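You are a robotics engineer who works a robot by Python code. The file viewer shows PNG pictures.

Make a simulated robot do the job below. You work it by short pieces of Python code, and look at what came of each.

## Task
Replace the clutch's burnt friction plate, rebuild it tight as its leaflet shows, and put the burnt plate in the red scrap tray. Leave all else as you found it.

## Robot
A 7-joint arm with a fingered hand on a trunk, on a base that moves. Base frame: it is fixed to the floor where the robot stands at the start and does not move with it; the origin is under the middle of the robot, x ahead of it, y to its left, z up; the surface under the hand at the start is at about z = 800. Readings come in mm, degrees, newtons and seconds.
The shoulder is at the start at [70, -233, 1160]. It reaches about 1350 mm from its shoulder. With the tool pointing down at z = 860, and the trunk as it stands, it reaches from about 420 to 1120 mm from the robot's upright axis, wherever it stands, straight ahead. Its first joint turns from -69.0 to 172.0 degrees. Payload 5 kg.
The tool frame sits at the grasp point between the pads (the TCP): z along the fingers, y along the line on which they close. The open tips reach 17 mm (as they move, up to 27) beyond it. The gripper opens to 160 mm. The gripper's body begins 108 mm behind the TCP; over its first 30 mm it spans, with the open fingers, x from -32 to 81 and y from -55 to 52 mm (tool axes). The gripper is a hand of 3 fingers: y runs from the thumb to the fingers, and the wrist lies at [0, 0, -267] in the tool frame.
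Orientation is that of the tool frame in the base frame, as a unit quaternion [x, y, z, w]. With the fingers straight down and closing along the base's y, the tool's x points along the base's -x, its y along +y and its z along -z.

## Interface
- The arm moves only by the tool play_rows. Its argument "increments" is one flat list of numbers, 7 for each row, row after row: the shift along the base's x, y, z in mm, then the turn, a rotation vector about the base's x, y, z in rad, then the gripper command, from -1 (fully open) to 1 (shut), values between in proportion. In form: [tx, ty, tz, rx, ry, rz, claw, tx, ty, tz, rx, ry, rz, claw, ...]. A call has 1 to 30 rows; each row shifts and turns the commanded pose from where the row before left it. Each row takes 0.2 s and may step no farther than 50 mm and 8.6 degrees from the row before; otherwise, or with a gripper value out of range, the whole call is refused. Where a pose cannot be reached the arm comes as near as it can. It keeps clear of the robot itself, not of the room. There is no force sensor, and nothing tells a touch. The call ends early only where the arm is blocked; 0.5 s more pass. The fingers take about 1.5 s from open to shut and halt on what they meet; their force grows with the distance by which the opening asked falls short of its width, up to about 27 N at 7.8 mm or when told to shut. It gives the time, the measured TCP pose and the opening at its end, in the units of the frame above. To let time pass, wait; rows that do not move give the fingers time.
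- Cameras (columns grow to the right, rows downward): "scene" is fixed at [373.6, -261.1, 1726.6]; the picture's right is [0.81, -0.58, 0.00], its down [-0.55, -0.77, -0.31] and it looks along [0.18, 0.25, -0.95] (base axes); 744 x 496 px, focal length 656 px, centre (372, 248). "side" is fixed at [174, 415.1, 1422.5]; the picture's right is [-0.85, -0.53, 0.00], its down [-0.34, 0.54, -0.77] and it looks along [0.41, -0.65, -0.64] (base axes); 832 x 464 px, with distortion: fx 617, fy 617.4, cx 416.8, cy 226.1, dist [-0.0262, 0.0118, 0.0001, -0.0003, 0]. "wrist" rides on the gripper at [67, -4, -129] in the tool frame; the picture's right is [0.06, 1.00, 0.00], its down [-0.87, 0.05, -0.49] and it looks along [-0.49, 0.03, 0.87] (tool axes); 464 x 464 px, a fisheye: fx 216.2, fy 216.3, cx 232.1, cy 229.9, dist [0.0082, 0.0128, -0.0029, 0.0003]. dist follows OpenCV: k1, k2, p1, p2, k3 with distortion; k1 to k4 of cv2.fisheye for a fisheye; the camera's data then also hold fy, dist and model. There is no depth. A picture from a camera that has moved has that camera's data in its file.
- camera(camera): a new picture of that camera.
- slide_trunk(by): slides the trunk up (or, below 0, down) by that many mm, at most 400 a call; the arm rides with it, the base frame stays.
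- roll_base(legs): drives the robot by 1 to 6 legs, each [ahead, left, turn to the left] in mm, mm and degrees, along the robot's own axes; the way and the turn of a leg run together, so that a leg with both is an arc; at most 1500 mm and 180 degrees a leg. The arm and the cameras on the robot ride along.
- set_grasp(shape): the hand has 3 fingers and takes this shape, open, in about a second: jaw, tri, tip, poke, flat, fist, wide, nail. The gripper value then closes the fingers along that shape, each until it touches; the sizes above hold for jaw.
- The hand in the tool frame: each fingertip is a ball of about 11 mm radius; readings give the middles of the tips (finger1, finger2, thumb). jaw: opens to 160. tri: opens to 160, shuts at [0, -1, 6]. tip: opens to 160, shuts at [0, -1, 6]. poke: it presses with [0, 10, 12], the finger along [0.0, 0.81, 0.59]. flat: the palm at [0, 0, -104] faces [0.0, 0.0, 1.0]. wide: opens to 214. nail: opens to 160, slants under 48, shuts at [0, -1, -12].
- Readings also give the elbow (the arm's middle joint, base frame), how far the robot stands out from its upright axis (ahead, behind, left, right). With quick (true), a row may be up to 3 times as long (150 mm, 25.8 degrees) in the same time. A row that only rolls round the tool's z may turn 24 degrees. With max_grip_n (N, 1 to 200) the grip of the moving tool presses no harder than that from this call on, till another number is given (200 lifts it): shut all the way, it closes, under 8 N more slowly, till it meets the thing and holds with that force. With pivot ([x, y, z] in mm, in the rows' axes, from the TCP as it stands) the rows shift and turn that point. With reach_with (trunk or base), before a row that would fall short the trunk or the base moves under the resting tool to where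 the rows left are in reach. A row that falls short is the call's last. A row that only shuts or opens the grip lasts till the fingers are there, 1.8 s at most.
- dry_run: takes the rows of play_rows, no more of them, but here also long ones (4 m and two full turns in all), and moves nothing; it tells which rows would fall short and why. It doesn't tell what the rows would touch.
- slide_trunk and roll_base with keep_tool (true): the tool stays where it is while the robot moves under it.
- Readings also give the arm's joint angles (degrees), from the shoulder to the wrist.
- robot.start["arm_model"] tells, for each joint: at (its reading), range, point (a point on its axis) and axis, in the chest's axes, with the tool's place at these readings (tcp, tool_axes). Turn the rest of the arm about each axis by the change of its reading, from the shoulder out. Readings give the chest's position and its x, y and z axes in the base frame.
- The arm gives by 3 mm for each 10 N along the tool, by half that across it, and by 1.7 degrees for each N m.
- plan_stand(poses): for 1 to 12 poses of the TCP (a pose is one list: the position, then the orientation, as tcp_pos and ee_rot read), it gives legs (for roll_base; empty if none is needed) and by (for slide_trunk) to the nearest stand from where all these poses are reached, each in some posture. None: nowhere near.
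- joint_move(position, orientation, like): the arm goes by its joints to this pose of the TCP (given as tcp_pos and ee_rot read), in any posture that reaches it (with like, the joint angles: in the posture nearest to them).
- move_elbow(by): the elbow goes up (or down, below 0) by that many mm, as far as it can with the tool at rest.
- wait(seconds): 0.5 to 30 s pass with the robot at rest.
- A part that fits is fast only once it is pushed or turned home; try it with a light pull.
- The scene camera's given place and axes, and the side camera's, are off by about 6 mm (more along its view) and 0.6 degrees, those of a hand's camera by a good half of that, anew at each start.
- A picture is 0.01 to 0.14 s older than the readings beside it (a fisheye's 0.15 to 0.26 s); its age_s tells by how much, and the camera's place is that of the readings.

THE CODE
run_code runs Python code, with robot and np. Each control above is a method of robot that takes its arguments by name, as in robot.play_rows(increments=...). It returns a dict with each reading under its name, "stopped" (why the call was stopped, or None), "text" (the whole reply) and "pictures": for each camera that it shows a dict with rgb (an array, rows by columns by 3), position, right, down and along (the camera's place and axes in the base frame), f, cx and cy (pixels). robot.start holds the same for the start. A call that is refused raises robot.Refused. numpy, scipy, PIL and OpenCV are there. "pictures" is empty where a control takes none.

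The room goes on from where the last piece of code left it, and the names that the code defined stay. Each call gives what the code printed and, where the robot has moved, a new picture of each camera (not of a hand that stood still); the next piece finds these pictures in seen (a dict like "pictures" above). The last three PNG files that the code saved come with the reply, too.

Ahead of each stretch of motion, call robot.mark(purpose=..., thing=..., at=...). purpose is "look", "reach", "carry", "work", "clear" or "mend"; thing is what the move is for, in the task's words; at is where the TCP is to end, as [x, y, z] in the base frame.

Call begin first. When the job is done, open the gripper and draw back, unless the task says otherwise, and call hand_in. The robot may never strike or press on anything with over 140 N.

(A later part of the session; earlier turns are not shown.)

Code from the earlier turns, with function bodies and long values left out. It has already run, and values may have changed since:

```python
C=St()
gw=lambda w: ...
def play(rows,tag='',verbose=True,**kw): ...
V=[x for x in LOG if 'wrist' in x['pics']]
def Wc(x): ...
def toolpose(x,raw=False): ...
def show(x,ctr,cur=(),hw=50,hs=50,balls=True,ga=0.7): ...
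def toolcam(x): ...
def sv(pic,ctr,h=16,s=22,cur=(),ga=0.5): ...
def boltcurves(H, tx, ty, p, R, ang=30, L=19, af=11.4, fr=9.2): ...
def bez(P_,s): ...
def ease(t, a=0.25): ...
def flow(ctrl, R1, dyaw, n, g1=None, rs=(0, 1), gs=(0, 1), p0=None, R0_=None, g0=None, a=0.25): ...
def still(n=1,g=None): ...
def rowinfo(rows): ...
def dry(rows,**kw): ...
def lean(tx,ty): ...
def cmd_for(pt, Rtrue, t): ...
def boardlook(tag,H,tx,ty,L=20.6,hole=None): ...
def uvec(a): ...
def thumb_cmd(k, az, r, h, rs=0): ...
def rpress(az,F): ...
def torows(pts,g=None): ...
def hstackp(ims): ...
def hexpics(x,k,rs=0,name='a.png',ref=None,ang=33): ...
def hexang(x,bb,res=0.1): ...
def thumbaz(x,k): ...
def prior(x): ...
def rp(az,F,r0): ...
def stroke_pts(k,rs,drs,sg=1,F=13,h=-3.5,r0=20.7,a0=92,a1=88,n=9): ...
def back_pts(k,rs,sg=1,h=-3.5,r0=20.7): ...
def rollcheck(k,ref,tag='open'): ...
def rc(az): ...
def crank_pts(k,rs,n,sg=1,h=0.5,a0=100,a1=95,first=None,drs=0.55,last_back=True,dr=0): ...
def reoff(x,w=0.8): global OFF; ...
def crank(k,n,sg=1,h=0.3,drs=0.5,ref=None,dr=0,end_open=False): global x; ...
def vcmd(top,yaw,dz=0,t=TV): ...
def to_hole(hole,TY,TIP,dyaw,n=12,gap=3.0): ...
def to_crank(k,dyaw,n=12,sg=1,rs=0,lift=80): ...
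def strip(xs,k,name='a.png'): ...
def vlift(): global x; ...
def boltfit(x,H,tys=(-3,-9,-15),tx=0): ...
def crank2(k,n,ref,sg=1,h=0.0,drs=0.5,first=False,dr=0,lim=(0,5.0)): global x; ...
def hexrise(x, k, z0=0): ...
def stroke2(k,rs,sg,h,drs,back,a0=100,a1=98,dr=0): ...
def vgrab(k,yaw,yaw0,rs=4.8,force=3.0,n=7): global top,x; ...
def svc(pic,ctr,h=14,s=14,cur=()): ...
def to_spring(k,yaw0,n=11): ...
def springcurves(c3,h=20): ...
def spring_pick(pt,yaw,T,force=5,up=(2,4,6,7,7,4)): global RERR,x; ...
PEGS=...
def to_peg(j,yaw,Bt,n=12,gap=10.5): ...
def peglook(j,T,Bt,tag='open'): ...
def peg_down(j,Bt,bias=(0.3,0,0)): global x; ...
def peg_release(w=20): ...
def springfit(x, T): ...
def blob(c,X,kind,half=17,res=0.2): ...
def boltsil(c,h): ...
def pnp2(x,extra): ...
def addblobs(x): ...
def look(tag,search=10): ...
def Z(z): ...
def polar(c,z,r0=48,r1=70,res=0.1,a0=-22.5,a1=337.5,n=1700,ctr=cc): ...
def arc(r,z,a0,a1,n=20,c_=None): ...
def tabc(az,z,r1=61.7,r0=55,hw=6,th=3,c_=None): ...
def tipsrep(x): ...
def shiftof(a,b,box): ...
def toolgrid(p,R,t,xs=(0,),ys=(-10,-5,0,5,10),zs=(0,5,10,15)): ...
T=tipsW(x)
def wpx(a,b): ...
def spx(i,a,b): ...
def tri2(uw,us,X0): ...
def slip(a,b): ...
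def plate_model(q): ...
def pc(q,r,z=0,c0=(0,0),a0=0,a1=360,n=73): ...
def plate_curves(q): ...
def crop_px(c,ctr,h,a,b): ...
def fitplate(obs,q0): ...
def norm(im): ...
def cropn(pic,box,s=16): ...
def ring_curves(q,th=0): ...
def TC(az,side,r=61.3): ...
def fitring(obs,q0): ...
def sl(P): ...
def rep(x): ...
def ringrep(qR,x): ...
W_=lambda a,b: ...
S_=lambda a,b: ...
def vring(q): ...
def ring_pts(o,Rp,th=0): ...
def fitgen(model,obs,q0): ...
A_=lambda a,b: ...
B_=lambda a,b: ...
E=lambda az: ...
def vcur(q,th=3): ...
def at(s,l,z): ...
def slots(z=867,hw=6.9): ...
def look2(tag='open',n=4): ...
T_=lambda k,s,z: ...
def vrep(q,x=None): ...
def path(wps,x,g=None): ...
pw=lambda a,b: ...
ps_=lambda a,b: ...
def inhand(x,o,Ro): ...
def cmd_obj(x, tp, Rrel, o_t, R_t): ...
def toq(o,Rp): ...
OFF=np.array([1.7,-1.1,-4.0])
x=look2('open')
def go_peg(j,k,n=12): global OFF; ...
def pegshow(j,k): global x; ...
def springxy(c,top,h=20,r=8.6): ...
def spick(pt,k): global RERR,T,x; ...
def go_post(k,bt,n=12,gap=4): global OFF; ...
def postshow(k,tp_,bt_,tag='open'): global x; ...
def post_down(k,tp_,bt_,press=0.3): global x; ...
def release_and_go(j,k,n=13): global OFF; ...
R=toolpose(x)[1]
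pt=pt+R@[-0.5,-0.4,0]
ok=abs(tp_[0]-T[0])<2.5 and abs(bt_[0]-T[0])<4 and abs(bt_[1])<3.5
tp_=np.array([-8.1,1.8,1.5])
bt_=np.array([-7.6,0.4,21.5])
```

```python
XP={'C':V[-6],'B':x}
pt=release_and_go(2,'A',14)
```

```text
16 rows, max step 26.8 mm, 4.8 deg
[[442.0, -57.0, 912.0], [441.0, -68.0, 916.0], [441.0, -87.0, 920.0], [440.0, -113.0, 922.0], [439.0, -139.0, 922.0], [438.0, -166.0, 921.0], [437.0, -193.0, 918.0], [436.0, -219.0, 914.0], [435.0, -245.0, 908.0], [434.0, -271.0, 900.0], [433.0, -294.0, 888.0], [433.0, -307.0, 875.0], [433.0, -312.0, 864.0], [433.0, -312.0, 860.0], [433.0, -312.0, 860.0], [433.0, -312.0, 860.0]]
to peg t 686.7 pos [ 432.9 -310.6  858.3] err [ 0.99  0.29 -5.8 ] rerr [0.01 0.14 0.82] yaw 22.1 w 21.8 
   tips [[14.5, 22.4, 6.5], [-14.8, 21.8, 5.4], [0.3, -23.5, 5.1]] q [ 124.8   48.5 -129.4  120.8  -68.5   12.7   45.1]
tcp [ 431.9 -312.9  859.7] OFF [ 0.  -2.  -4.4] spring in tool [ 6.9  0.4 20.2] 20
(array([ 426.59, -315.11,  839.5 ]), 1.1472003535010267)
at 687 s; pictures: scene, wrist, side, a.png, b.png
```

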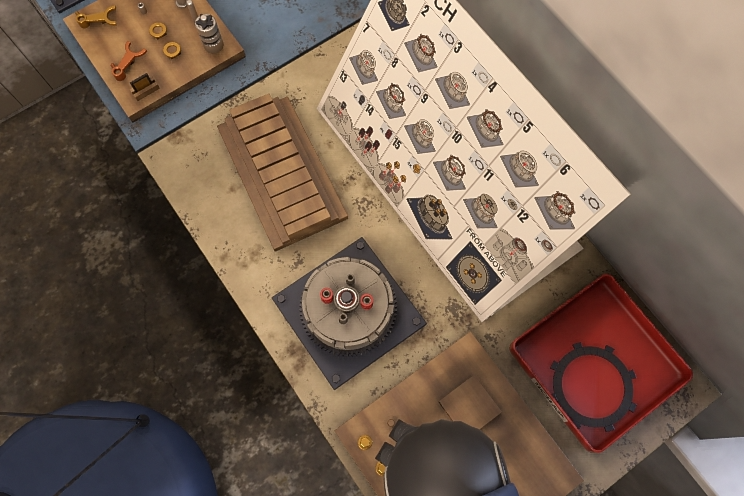

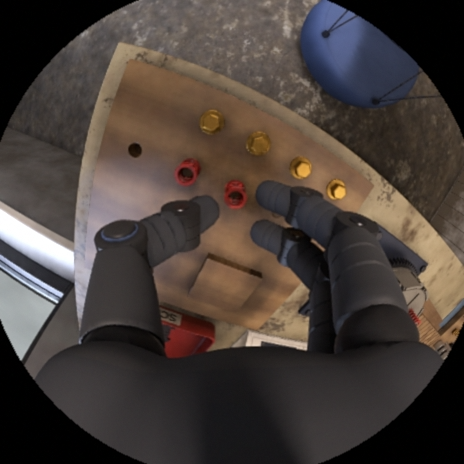

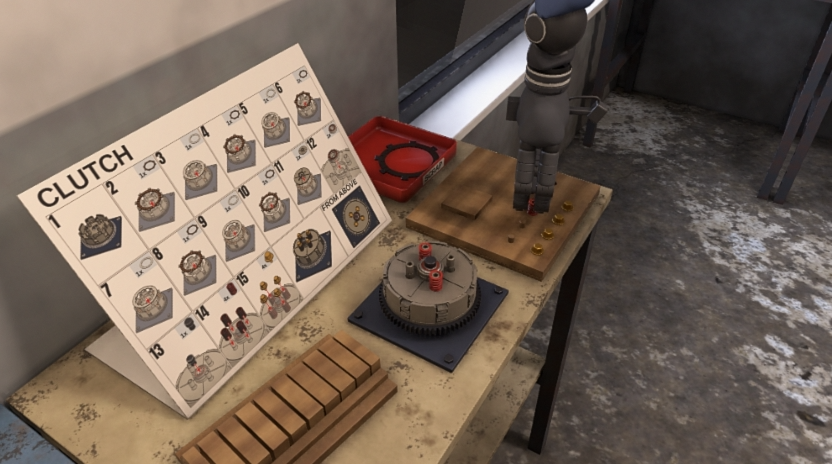

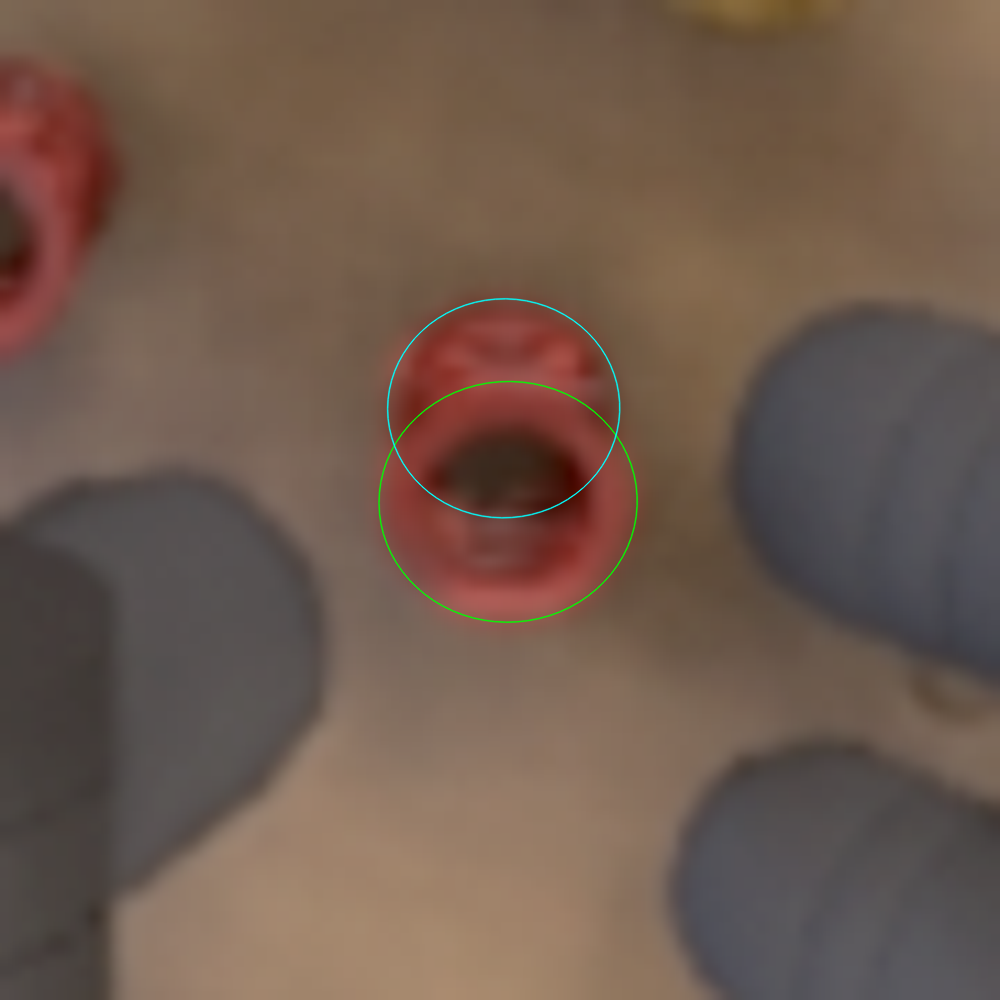

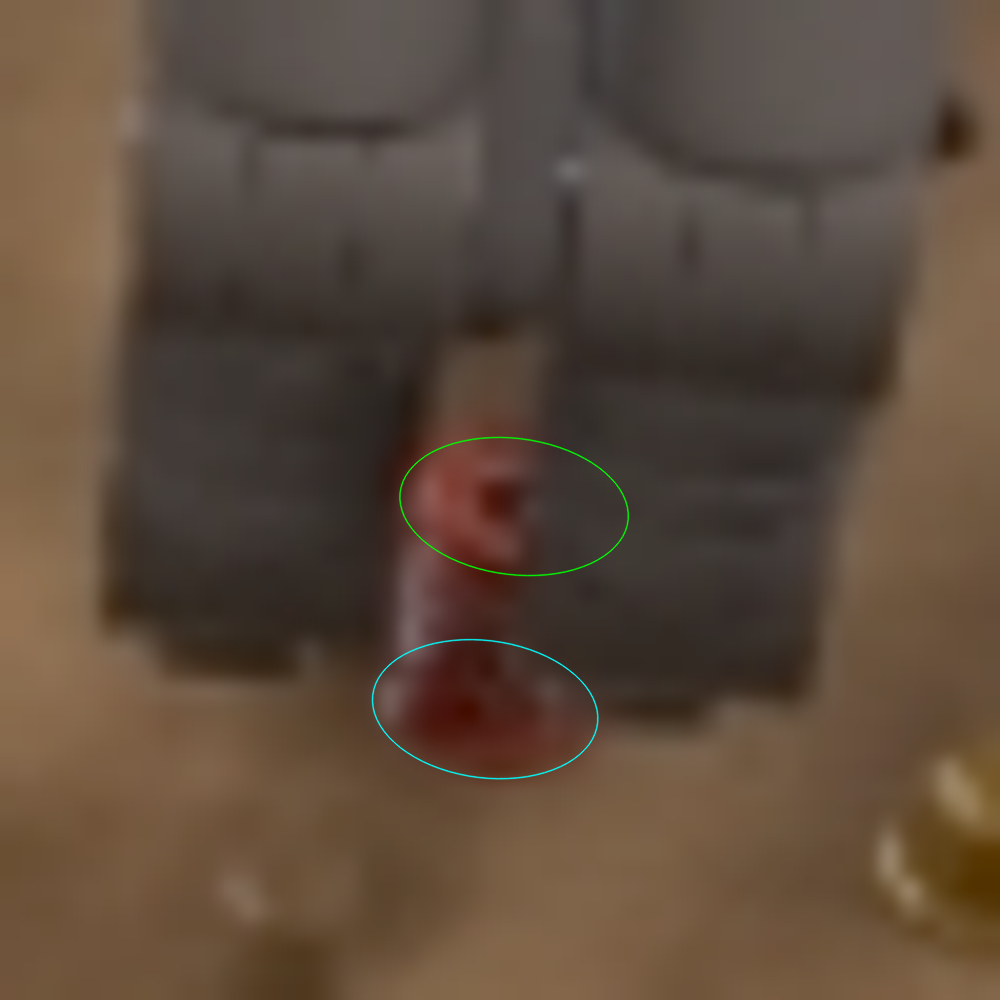

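```python
tp_,bt_=spick(pt,'A')
ok=abs(tp_[0]-T[0])<2.5 and abs(bt_[0]-T[0])<4 and abs(bt_[1])<3.5
print(ok)
if ok:
    tp_=tp_-[0,0,0.5]; bt_=bt_-[1.4,0,0.5]
    rows=go_post('A',bt_,14); play(rows,'spring over A'); postshow('A',tp_,bt_)
```

```text
shut t 689.1 pos [ 435.5 -307.6  842.1] err [ 1.76  2.39 -4.85] rerr [-0.02  0.18  0.9 ] yaw 22.1 w 7.4 
   tips [[15.2, 14.2, 7.6], [-15.0, 9.0, 6.0], [-0.5, -18.1, 4.9]] q [ 123.1   48.3 -129.5  120.4  -67.7   11.3   45. ]
off [0.9 1.4 0.6] rel [ 9.2 -1.2  3.6]
up t 690.4 pos [ 434.8 -310.3  859.7] err [ 1.06 -0.31 -5.25] rerr [-0.    0.07  0.9 ] yaw 22.1 w 7.1 
   tips [[15.2, 14.2, 7.6], [-15.3, 7.9, 6.0], [-0.5, -18.1, 4.9]] q [ 124.5   48.6 -128.7  120.5  -69.    12.7   44.9]
in hand [10.3 -1.7  3. ] [11.8 -2.9 23. ]
False
at 690 s; pictures: scene, wrist, side, a.png, b.png
```

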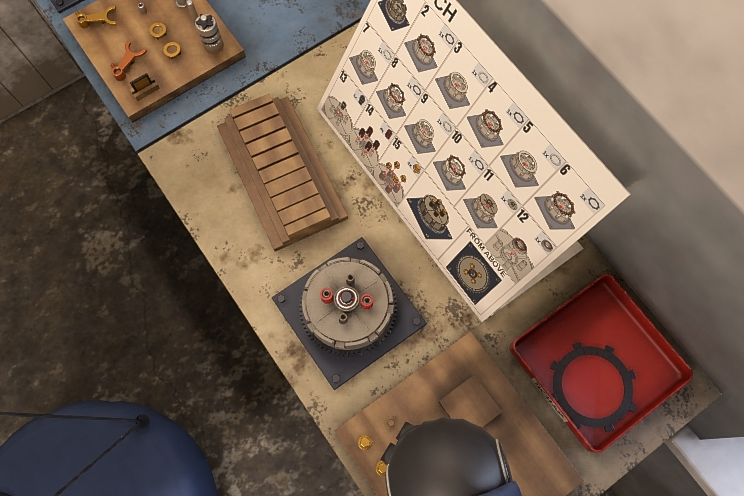

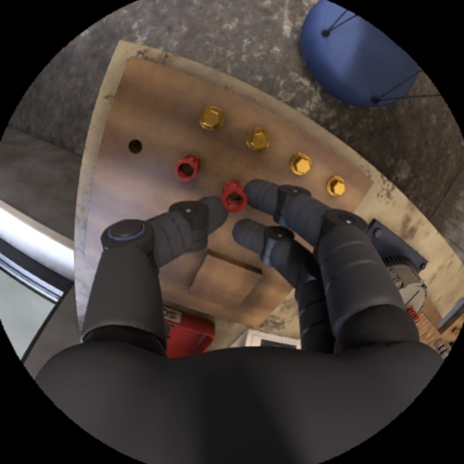

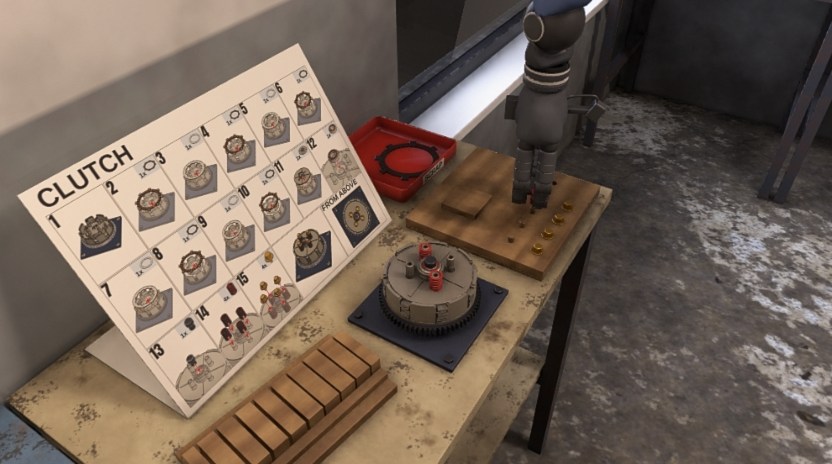

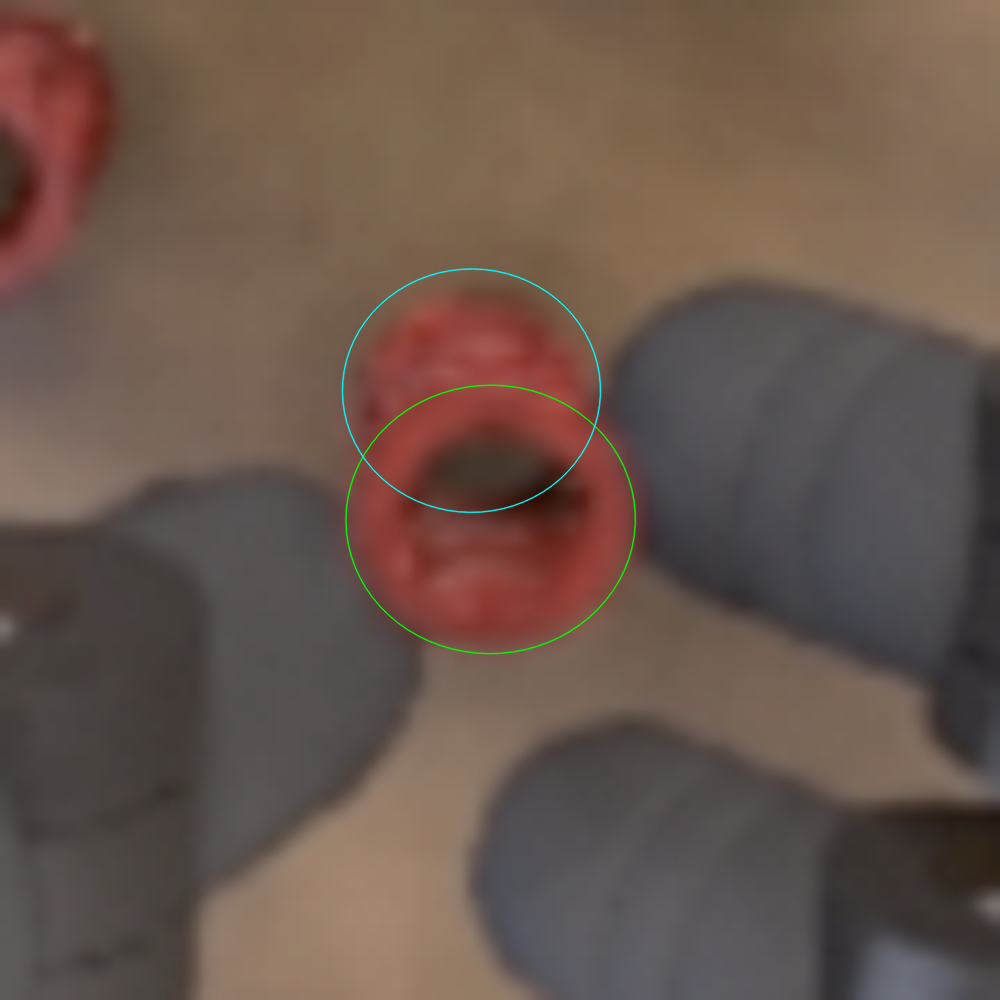

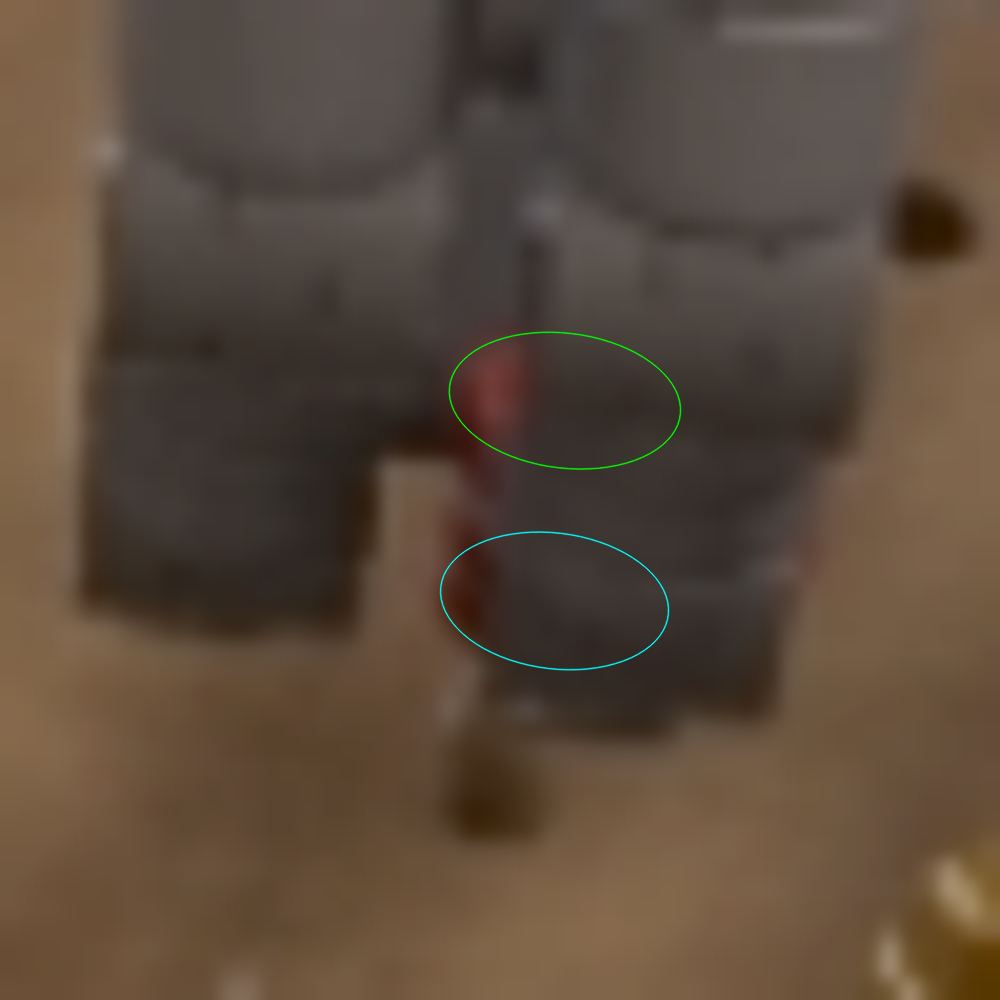

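```python
tp_=np.array([10.1,-1.7,3.4]); bt_=np.array([10.8,-2.9,23.4])
rows=go_post('A',bt_,14); play(rows,'spring over A'); postshow('A',tp_,bt_)
```

```text
16 rows, max step 30.6 mm, 0.0 deg
[[246.0, 841.0], [243.0, 851.0], [231.0, 865.0], [209.0, 879.0], [181.0, 889.0], [151.0, 897.0], [121.0, 903.0], [91.0, 906.0], [61.0, 908.0], [32.0, 908.0], [15.0, 906.0], [20.0, 901.0], [26.0, 894.0], [27.0, 890.0], [27.0, 890.0], [27.0, 890.0]]
spring over A t 693.7 pos [498.6 -49.1 912.9] err [ 1.83 -0.94 -4.9 ] rerr [-0.02  0.18  0.9 ] yaw 22.1 w 7.5 
   tips [[15.2, 14.2, 7.6], [-15.5, 6.9, 4.9], [-0.4, -17.3, 3.7]] q [ 120.2   22.9 -117.6  108.4  -67.1   21.1   61.3]
tcp [499.6 -49.3 913.1] OFF [ 2.8 -1.1 -4.7] bottom-post [ 1.1 -0.1  3.2] top-post [ 1.2  1.2 23.2] 57 fit (array([10.1, -1.8,  3. ]), array([11.7, -3.3, 23. ]))
at 694 s; pictures: scene, wrist, side, a.png, b.png
```

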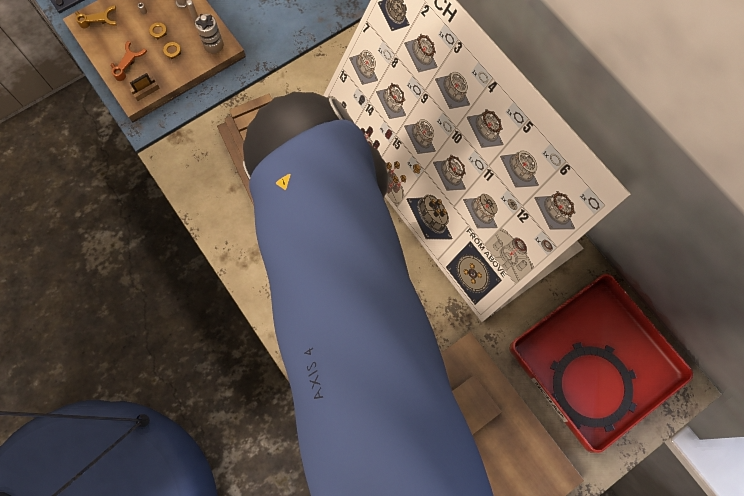

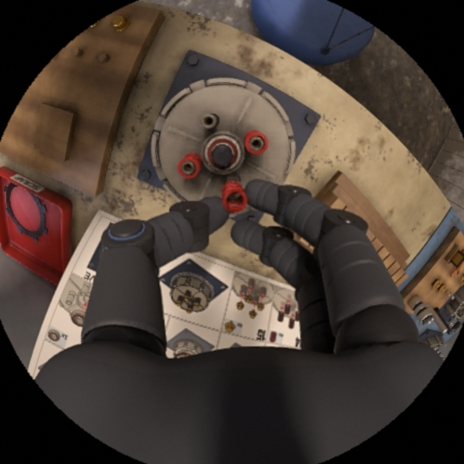

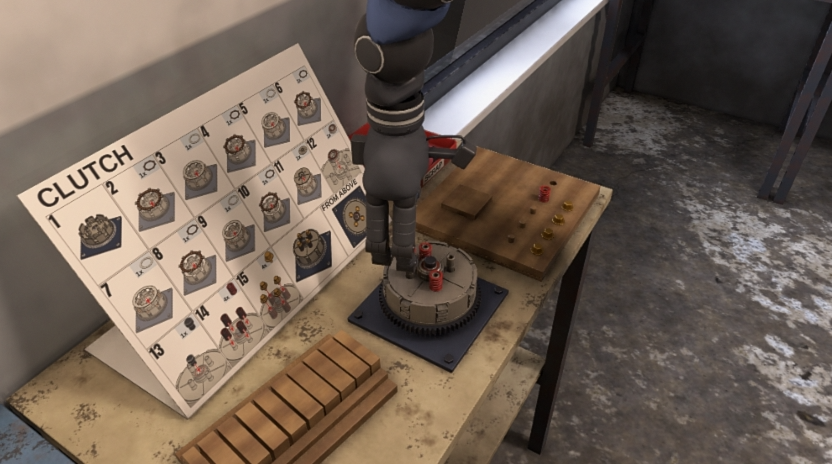

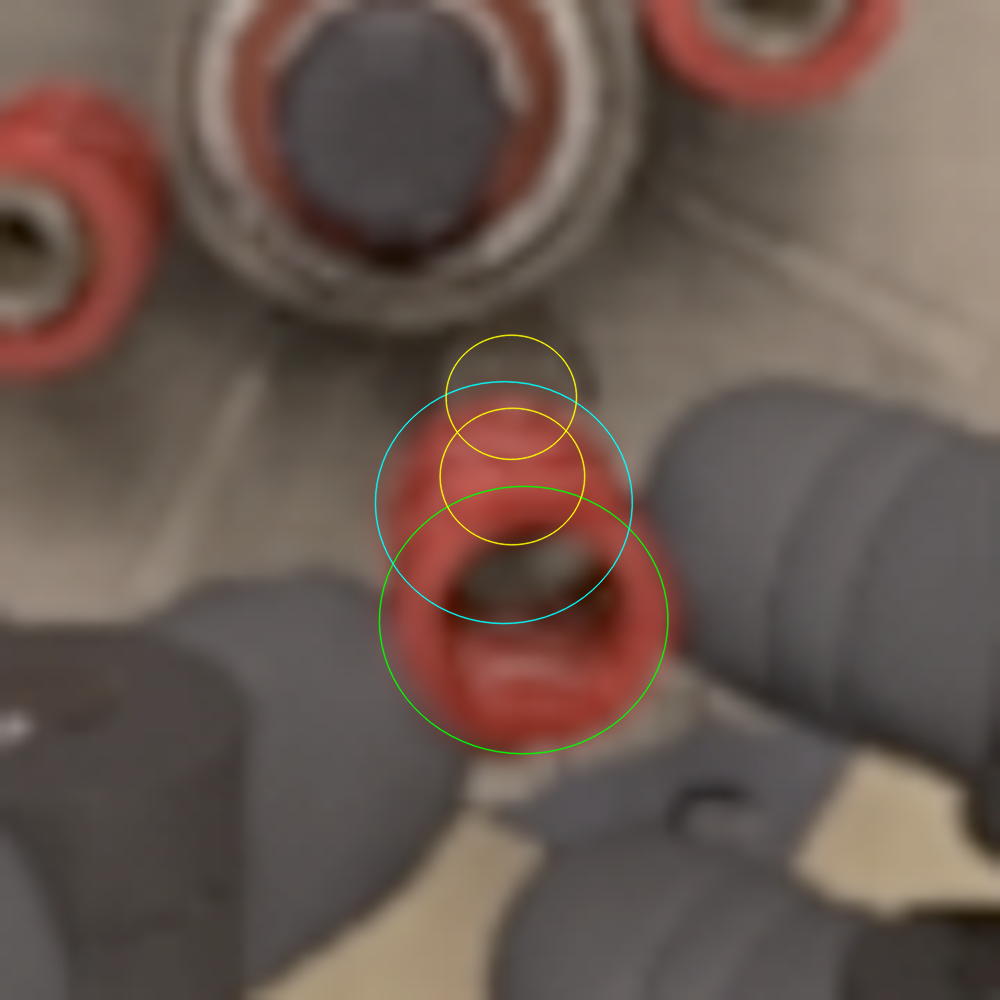

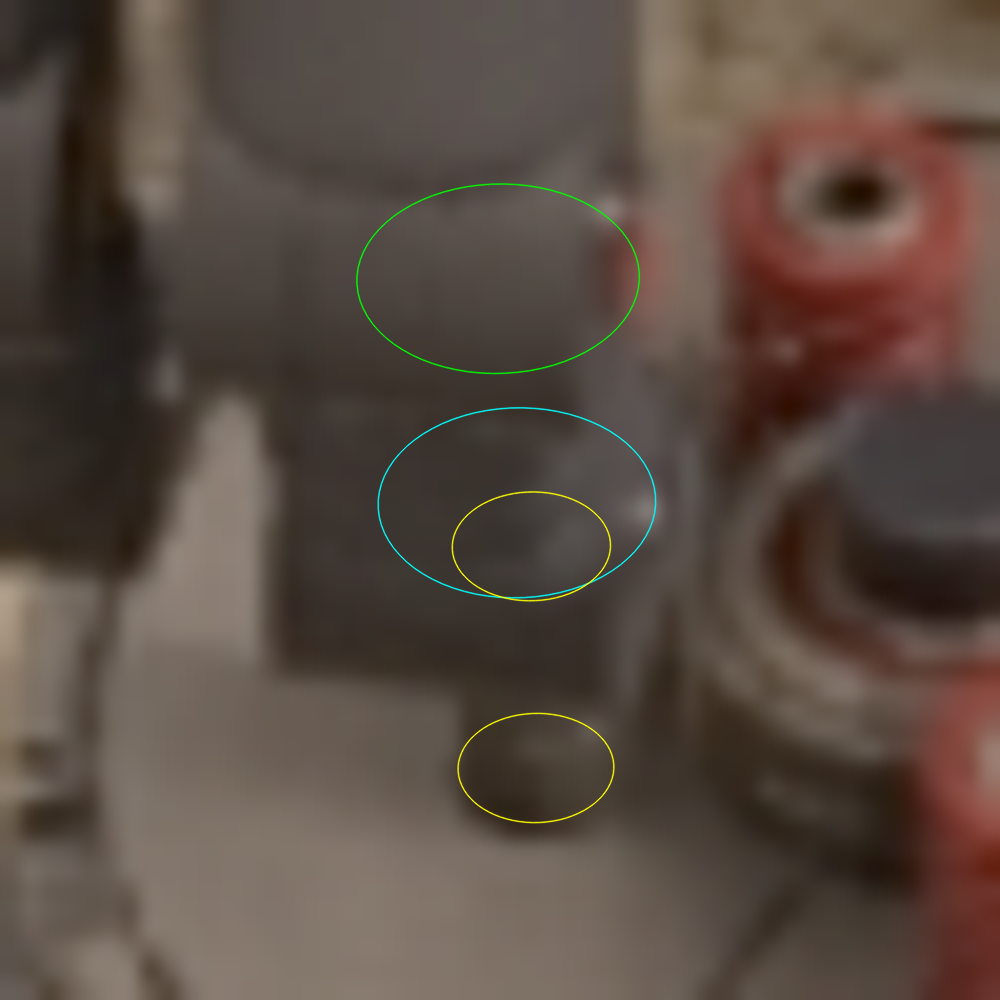

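```python
tp_=np.array([10.5,-1.2,2.8]); bt_=np.array([10.4,-2.5,22.8])
post_down('A',tp_,bt_)
```

```text
tcp [498.9 -50.  889.8] OFF [ 3.  -0.7 -4.4] bottom-post [  0.7  -0.3 -19.5] top-post [0.  0.8 0.5] 54 fit (array([ 9.1, -0.7,  3. ]), array([11.3, -0.2, 23. ]))
load [0.2 0.5 0.3] [[15.2, 14.2, 7.6], [-15.5, 6.9, 4.9], [-0.4, -17.3, 3.7]]
at 696 s; pictures: scene, wrist, side, a.png, b.png
```

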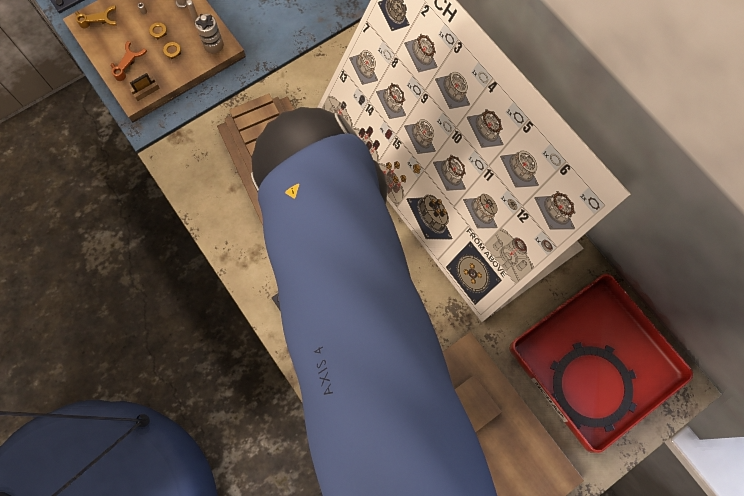

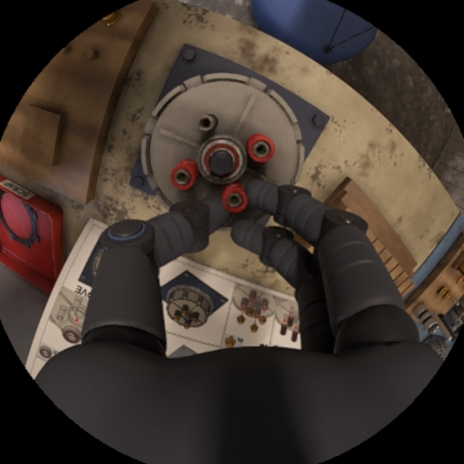

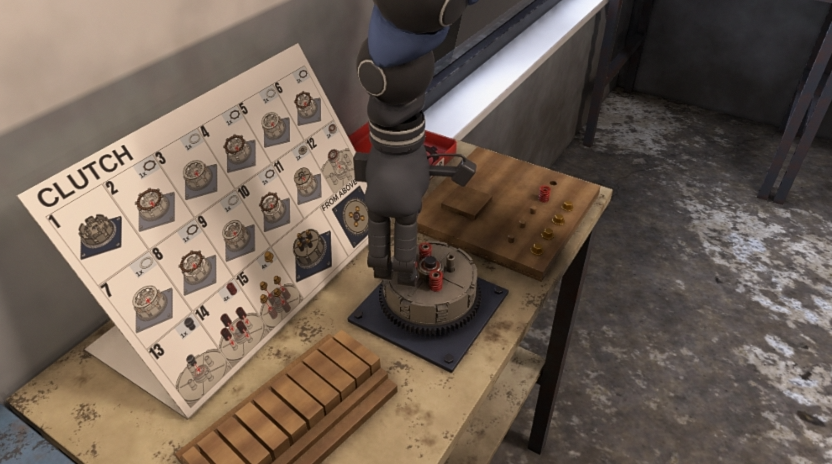

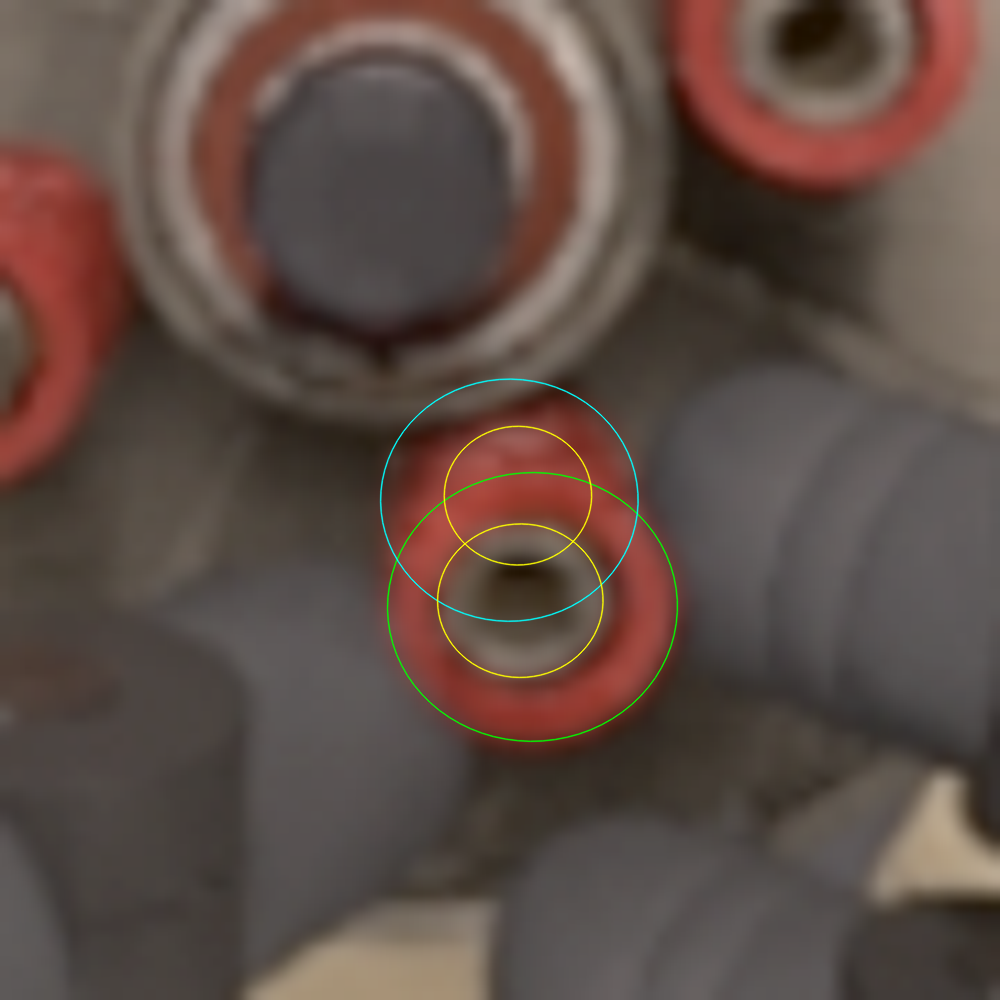

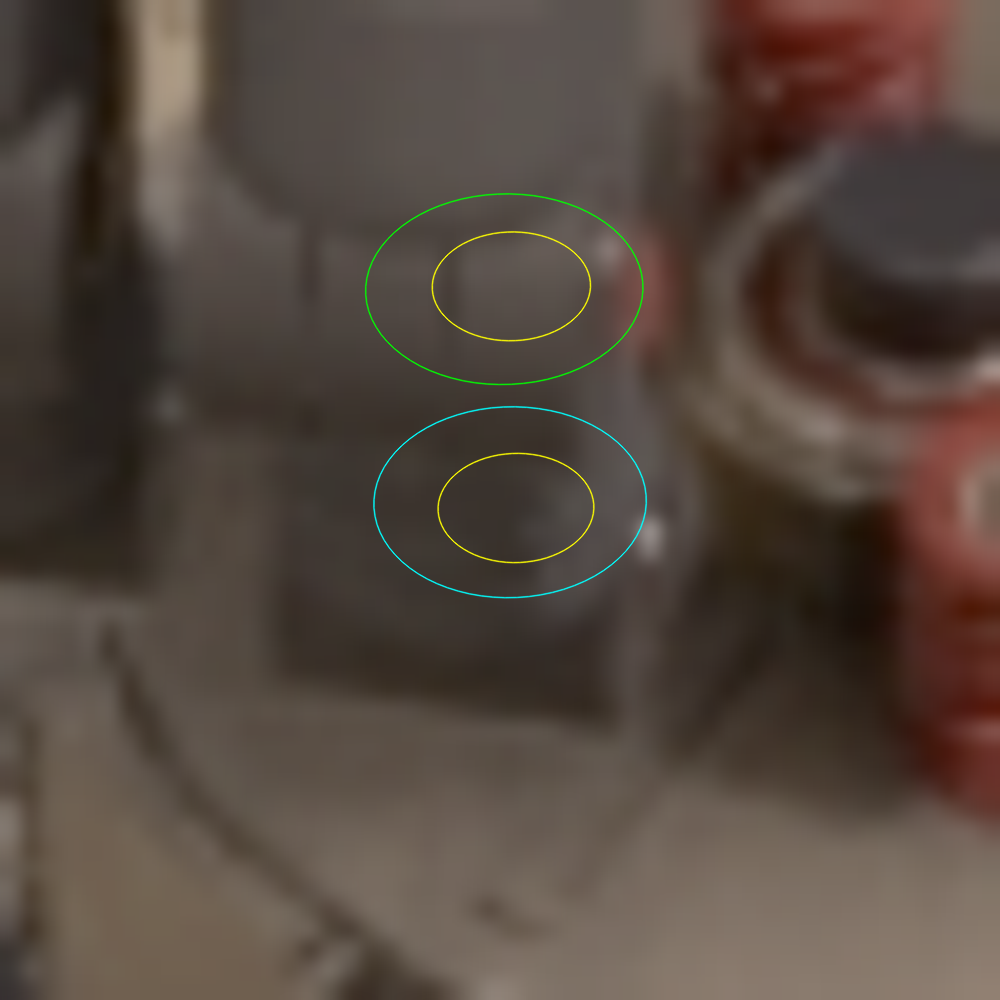

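```python
XP['A']=x
pt=release_and_go(3,'D',15)
```

```text
17 rows, max step 30.3 mm, 4.3 deg
[[496.0, -54.0, 914.0], [493.0, -65.0, 917.0], [488.0, -84.0, 920.0], [482.0, -112.0, 922.0], [475.0, -141.0, 923.0], [468.0, -171.0, 922.0], [461.0, -200.0, 920.0], [454.0, -229.0, 917.0], [447.0, -259.0, 913.0], [440.0, -288.0, 907.0], [433.0, -316.0, 899.0], [427.0, -341.0, 888.0], [423.0, -356.0, 875.0], [422.0, -362.0, 865.0], [422.0, -362.0, 860.0], [422.0, -362.0, 860.0], [422.0, -362.0, 860.0]]
to peg t 701.2 pos [ 422.4 -361.   859.7] err [ 1.26 -0.06 -4.4 ] rerr [ 0.21 -0.09  0.67] yaw 65.9 w 22.7 
   tips [[15.3, 23.0, 6.8], [-14.3, 22.0, 5.7], [0.1, -23.5, 5.2]] q [ 126.8   53.7 -131.2  121.   -70.5   12.1   -3.9]
tcp [ 421.8 -362.7  860.4] OFF [ 0.7 -1.8 -3.7] spring in tool [-8.2  0.1 21. ] 6
(array([ 424.8 , -357.13,  839.5 ]), 0.9664473799800233)
at 701 s; pictures: scene, wrist, side, a.png, b.png
```

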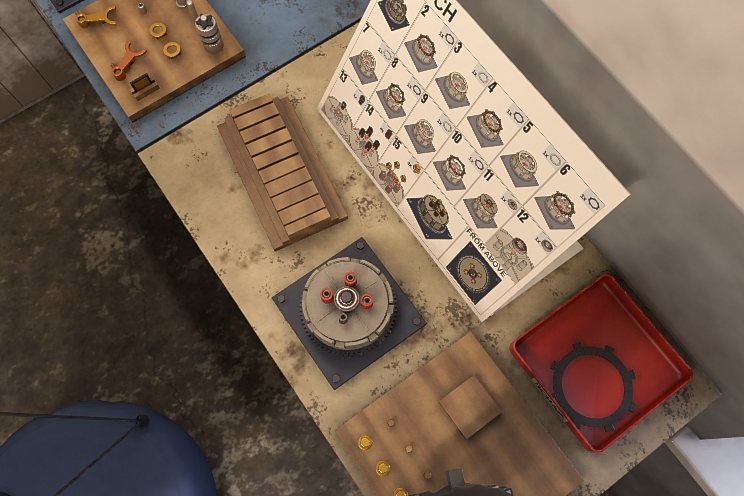

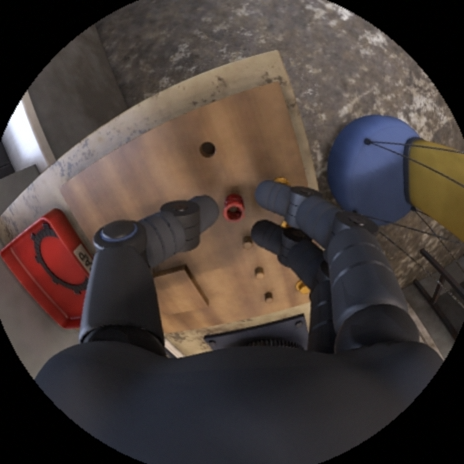

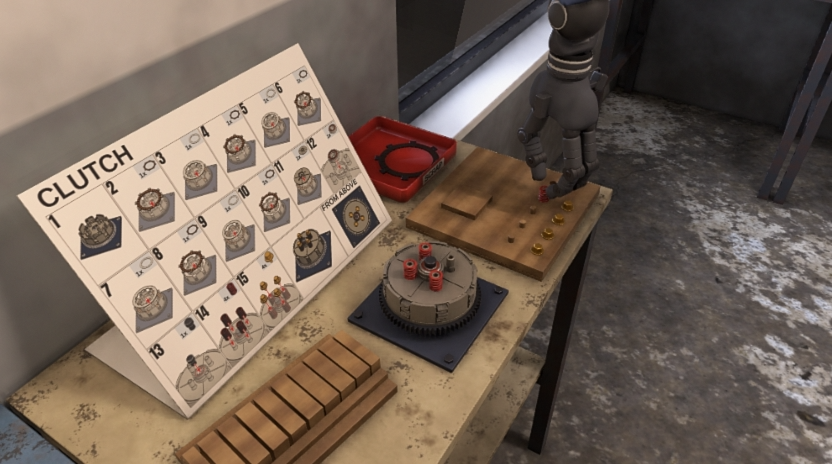

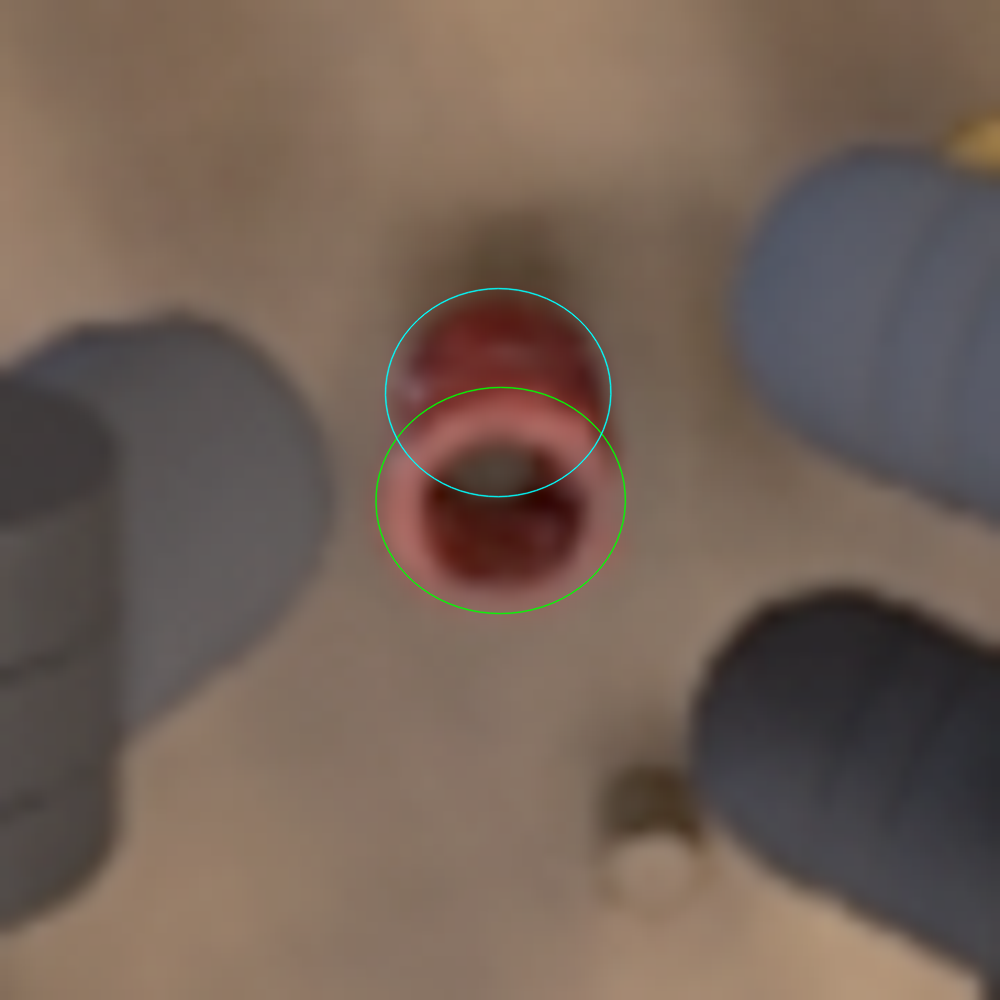

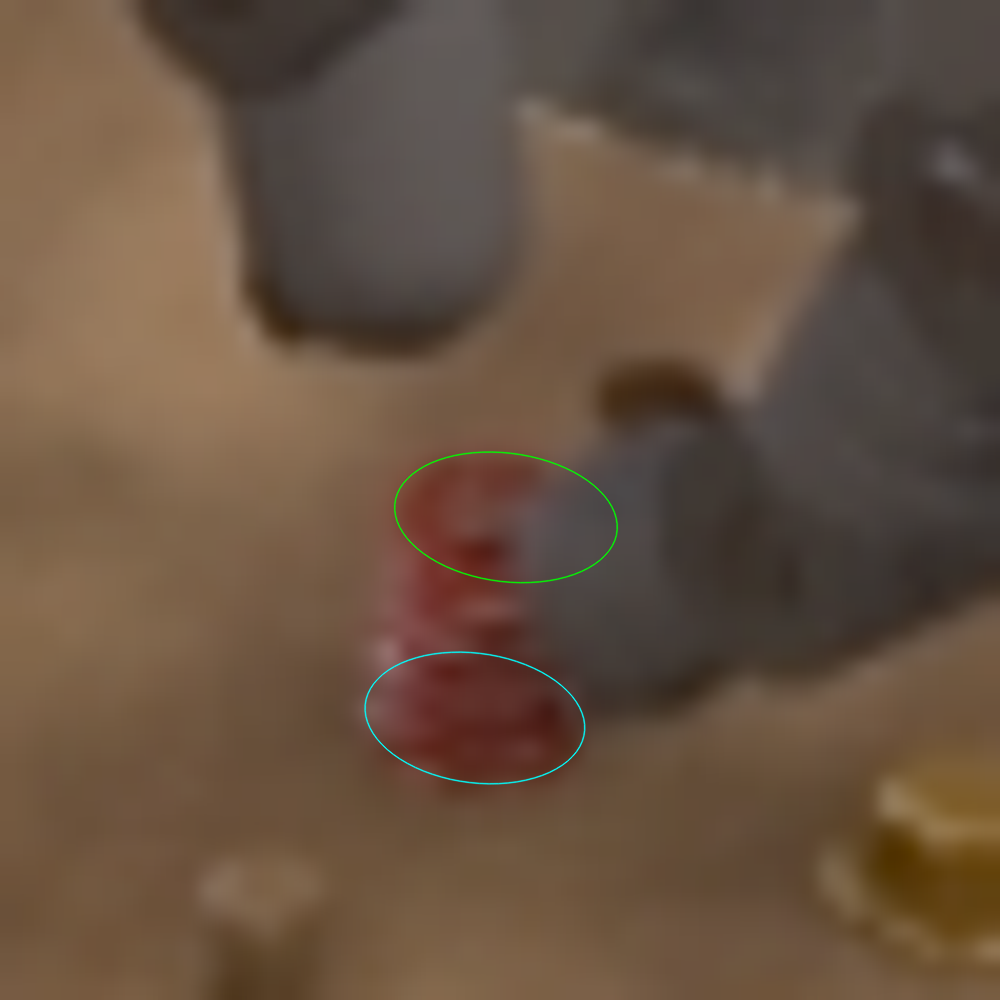

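```python
R=toolpose(x)[1]; pt=pt+R@[-0.4,0.1,0]; pt[2]=839.5
tp_,bt_=spick(pt,'D')
ok=abs(tp_[0]-T[0])<2.5 and abs(bt_[0]-T[0])<4 and abs(bt_[1])<3.5
print(ok)
if ok:
    tp_=tp_-[0,0,0.3]; bt_=bt_-[1.4,0,0.3]
    rows=go_post('D',bt_,14); play(rows,'spring over D'); postshow('D',tp_,bt_)
```

```text
shut t 703.6 pos [ 423.1 -362.7  841.6] err [ 2.24 -0.72 -4.55] rerr [0.02 0.14 0.86] yaw 65.9 w 5.6 
   tips [[15.5, 7.6, 5.1], [-14.8, 16.2, 7.0], [0.2, -16.6, 4.9]] q [ 125.1   53.6 -131.5  120.7  -69.9   10.7   -4. ]
off [ 0.6 -0.8 -0.7] rel [-8.3  0.6  2.3]
up t 705.1 pos [ 421.4 -362.2  858.8] err [ 0.54 -0.22 -5.35] rerr [0.02 0.14 0.86] yaw 65.9 w 5.5 
   tips [[15.5, 7.6, 5.1], [-14.8, 16.2, 7.0], [-0.6, -15.0, 5.4]] q [ 126.3   53.8 -130.7  120.9  -71.2   12.1   -4. ]
in hand [-9.5  1.9  3. ] [-7.1  0.3 23. ]
True
16 rows, max step 30.0 mm, 0.0 deg
[[283.0, 841.0], [280.0, 851.0], [269.0, 865.0], [248.0, 878.0], [220.0, 889.0], [191.0, 897.0], [162.0, 902.0], [132.0, 906.0], [103.0, 908.0], [73.0, 908.0], [49.0, 906.0], [34.0, 901.0], [27.0, 894.0], [27.0, 890.0], [27.0, 890.0], [27.0, 890.0]]
spring over D t 708.4 pos [ 449.6 -101.   913.1] err [ 2.94 -0.44 -4.  ] rerr [0.02 0.14 0.86] yaw 65.9 w 5.5 
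   tips [[15.3, 6.7, 5.0], [-14.8, 16.2, 7.0], [-0.6, -15.0, 5.4]] q [ 122.4   28.9 -118.6  117.   -67.2   19.4   19.2]
tcp [ 450.5 -101.2  913.1] OFF [ 3.8 -0.6 -4. ] bottom-post [2.1 0.3 3.9] top-post [ 1.   1.9 23.9] 35 fit (array([-11.1,   1.3,   3. ]), array([-8.3,  0.9, 23. ]))
at 708 s; pictures: scene, wrist, side, a.png, b.png
```

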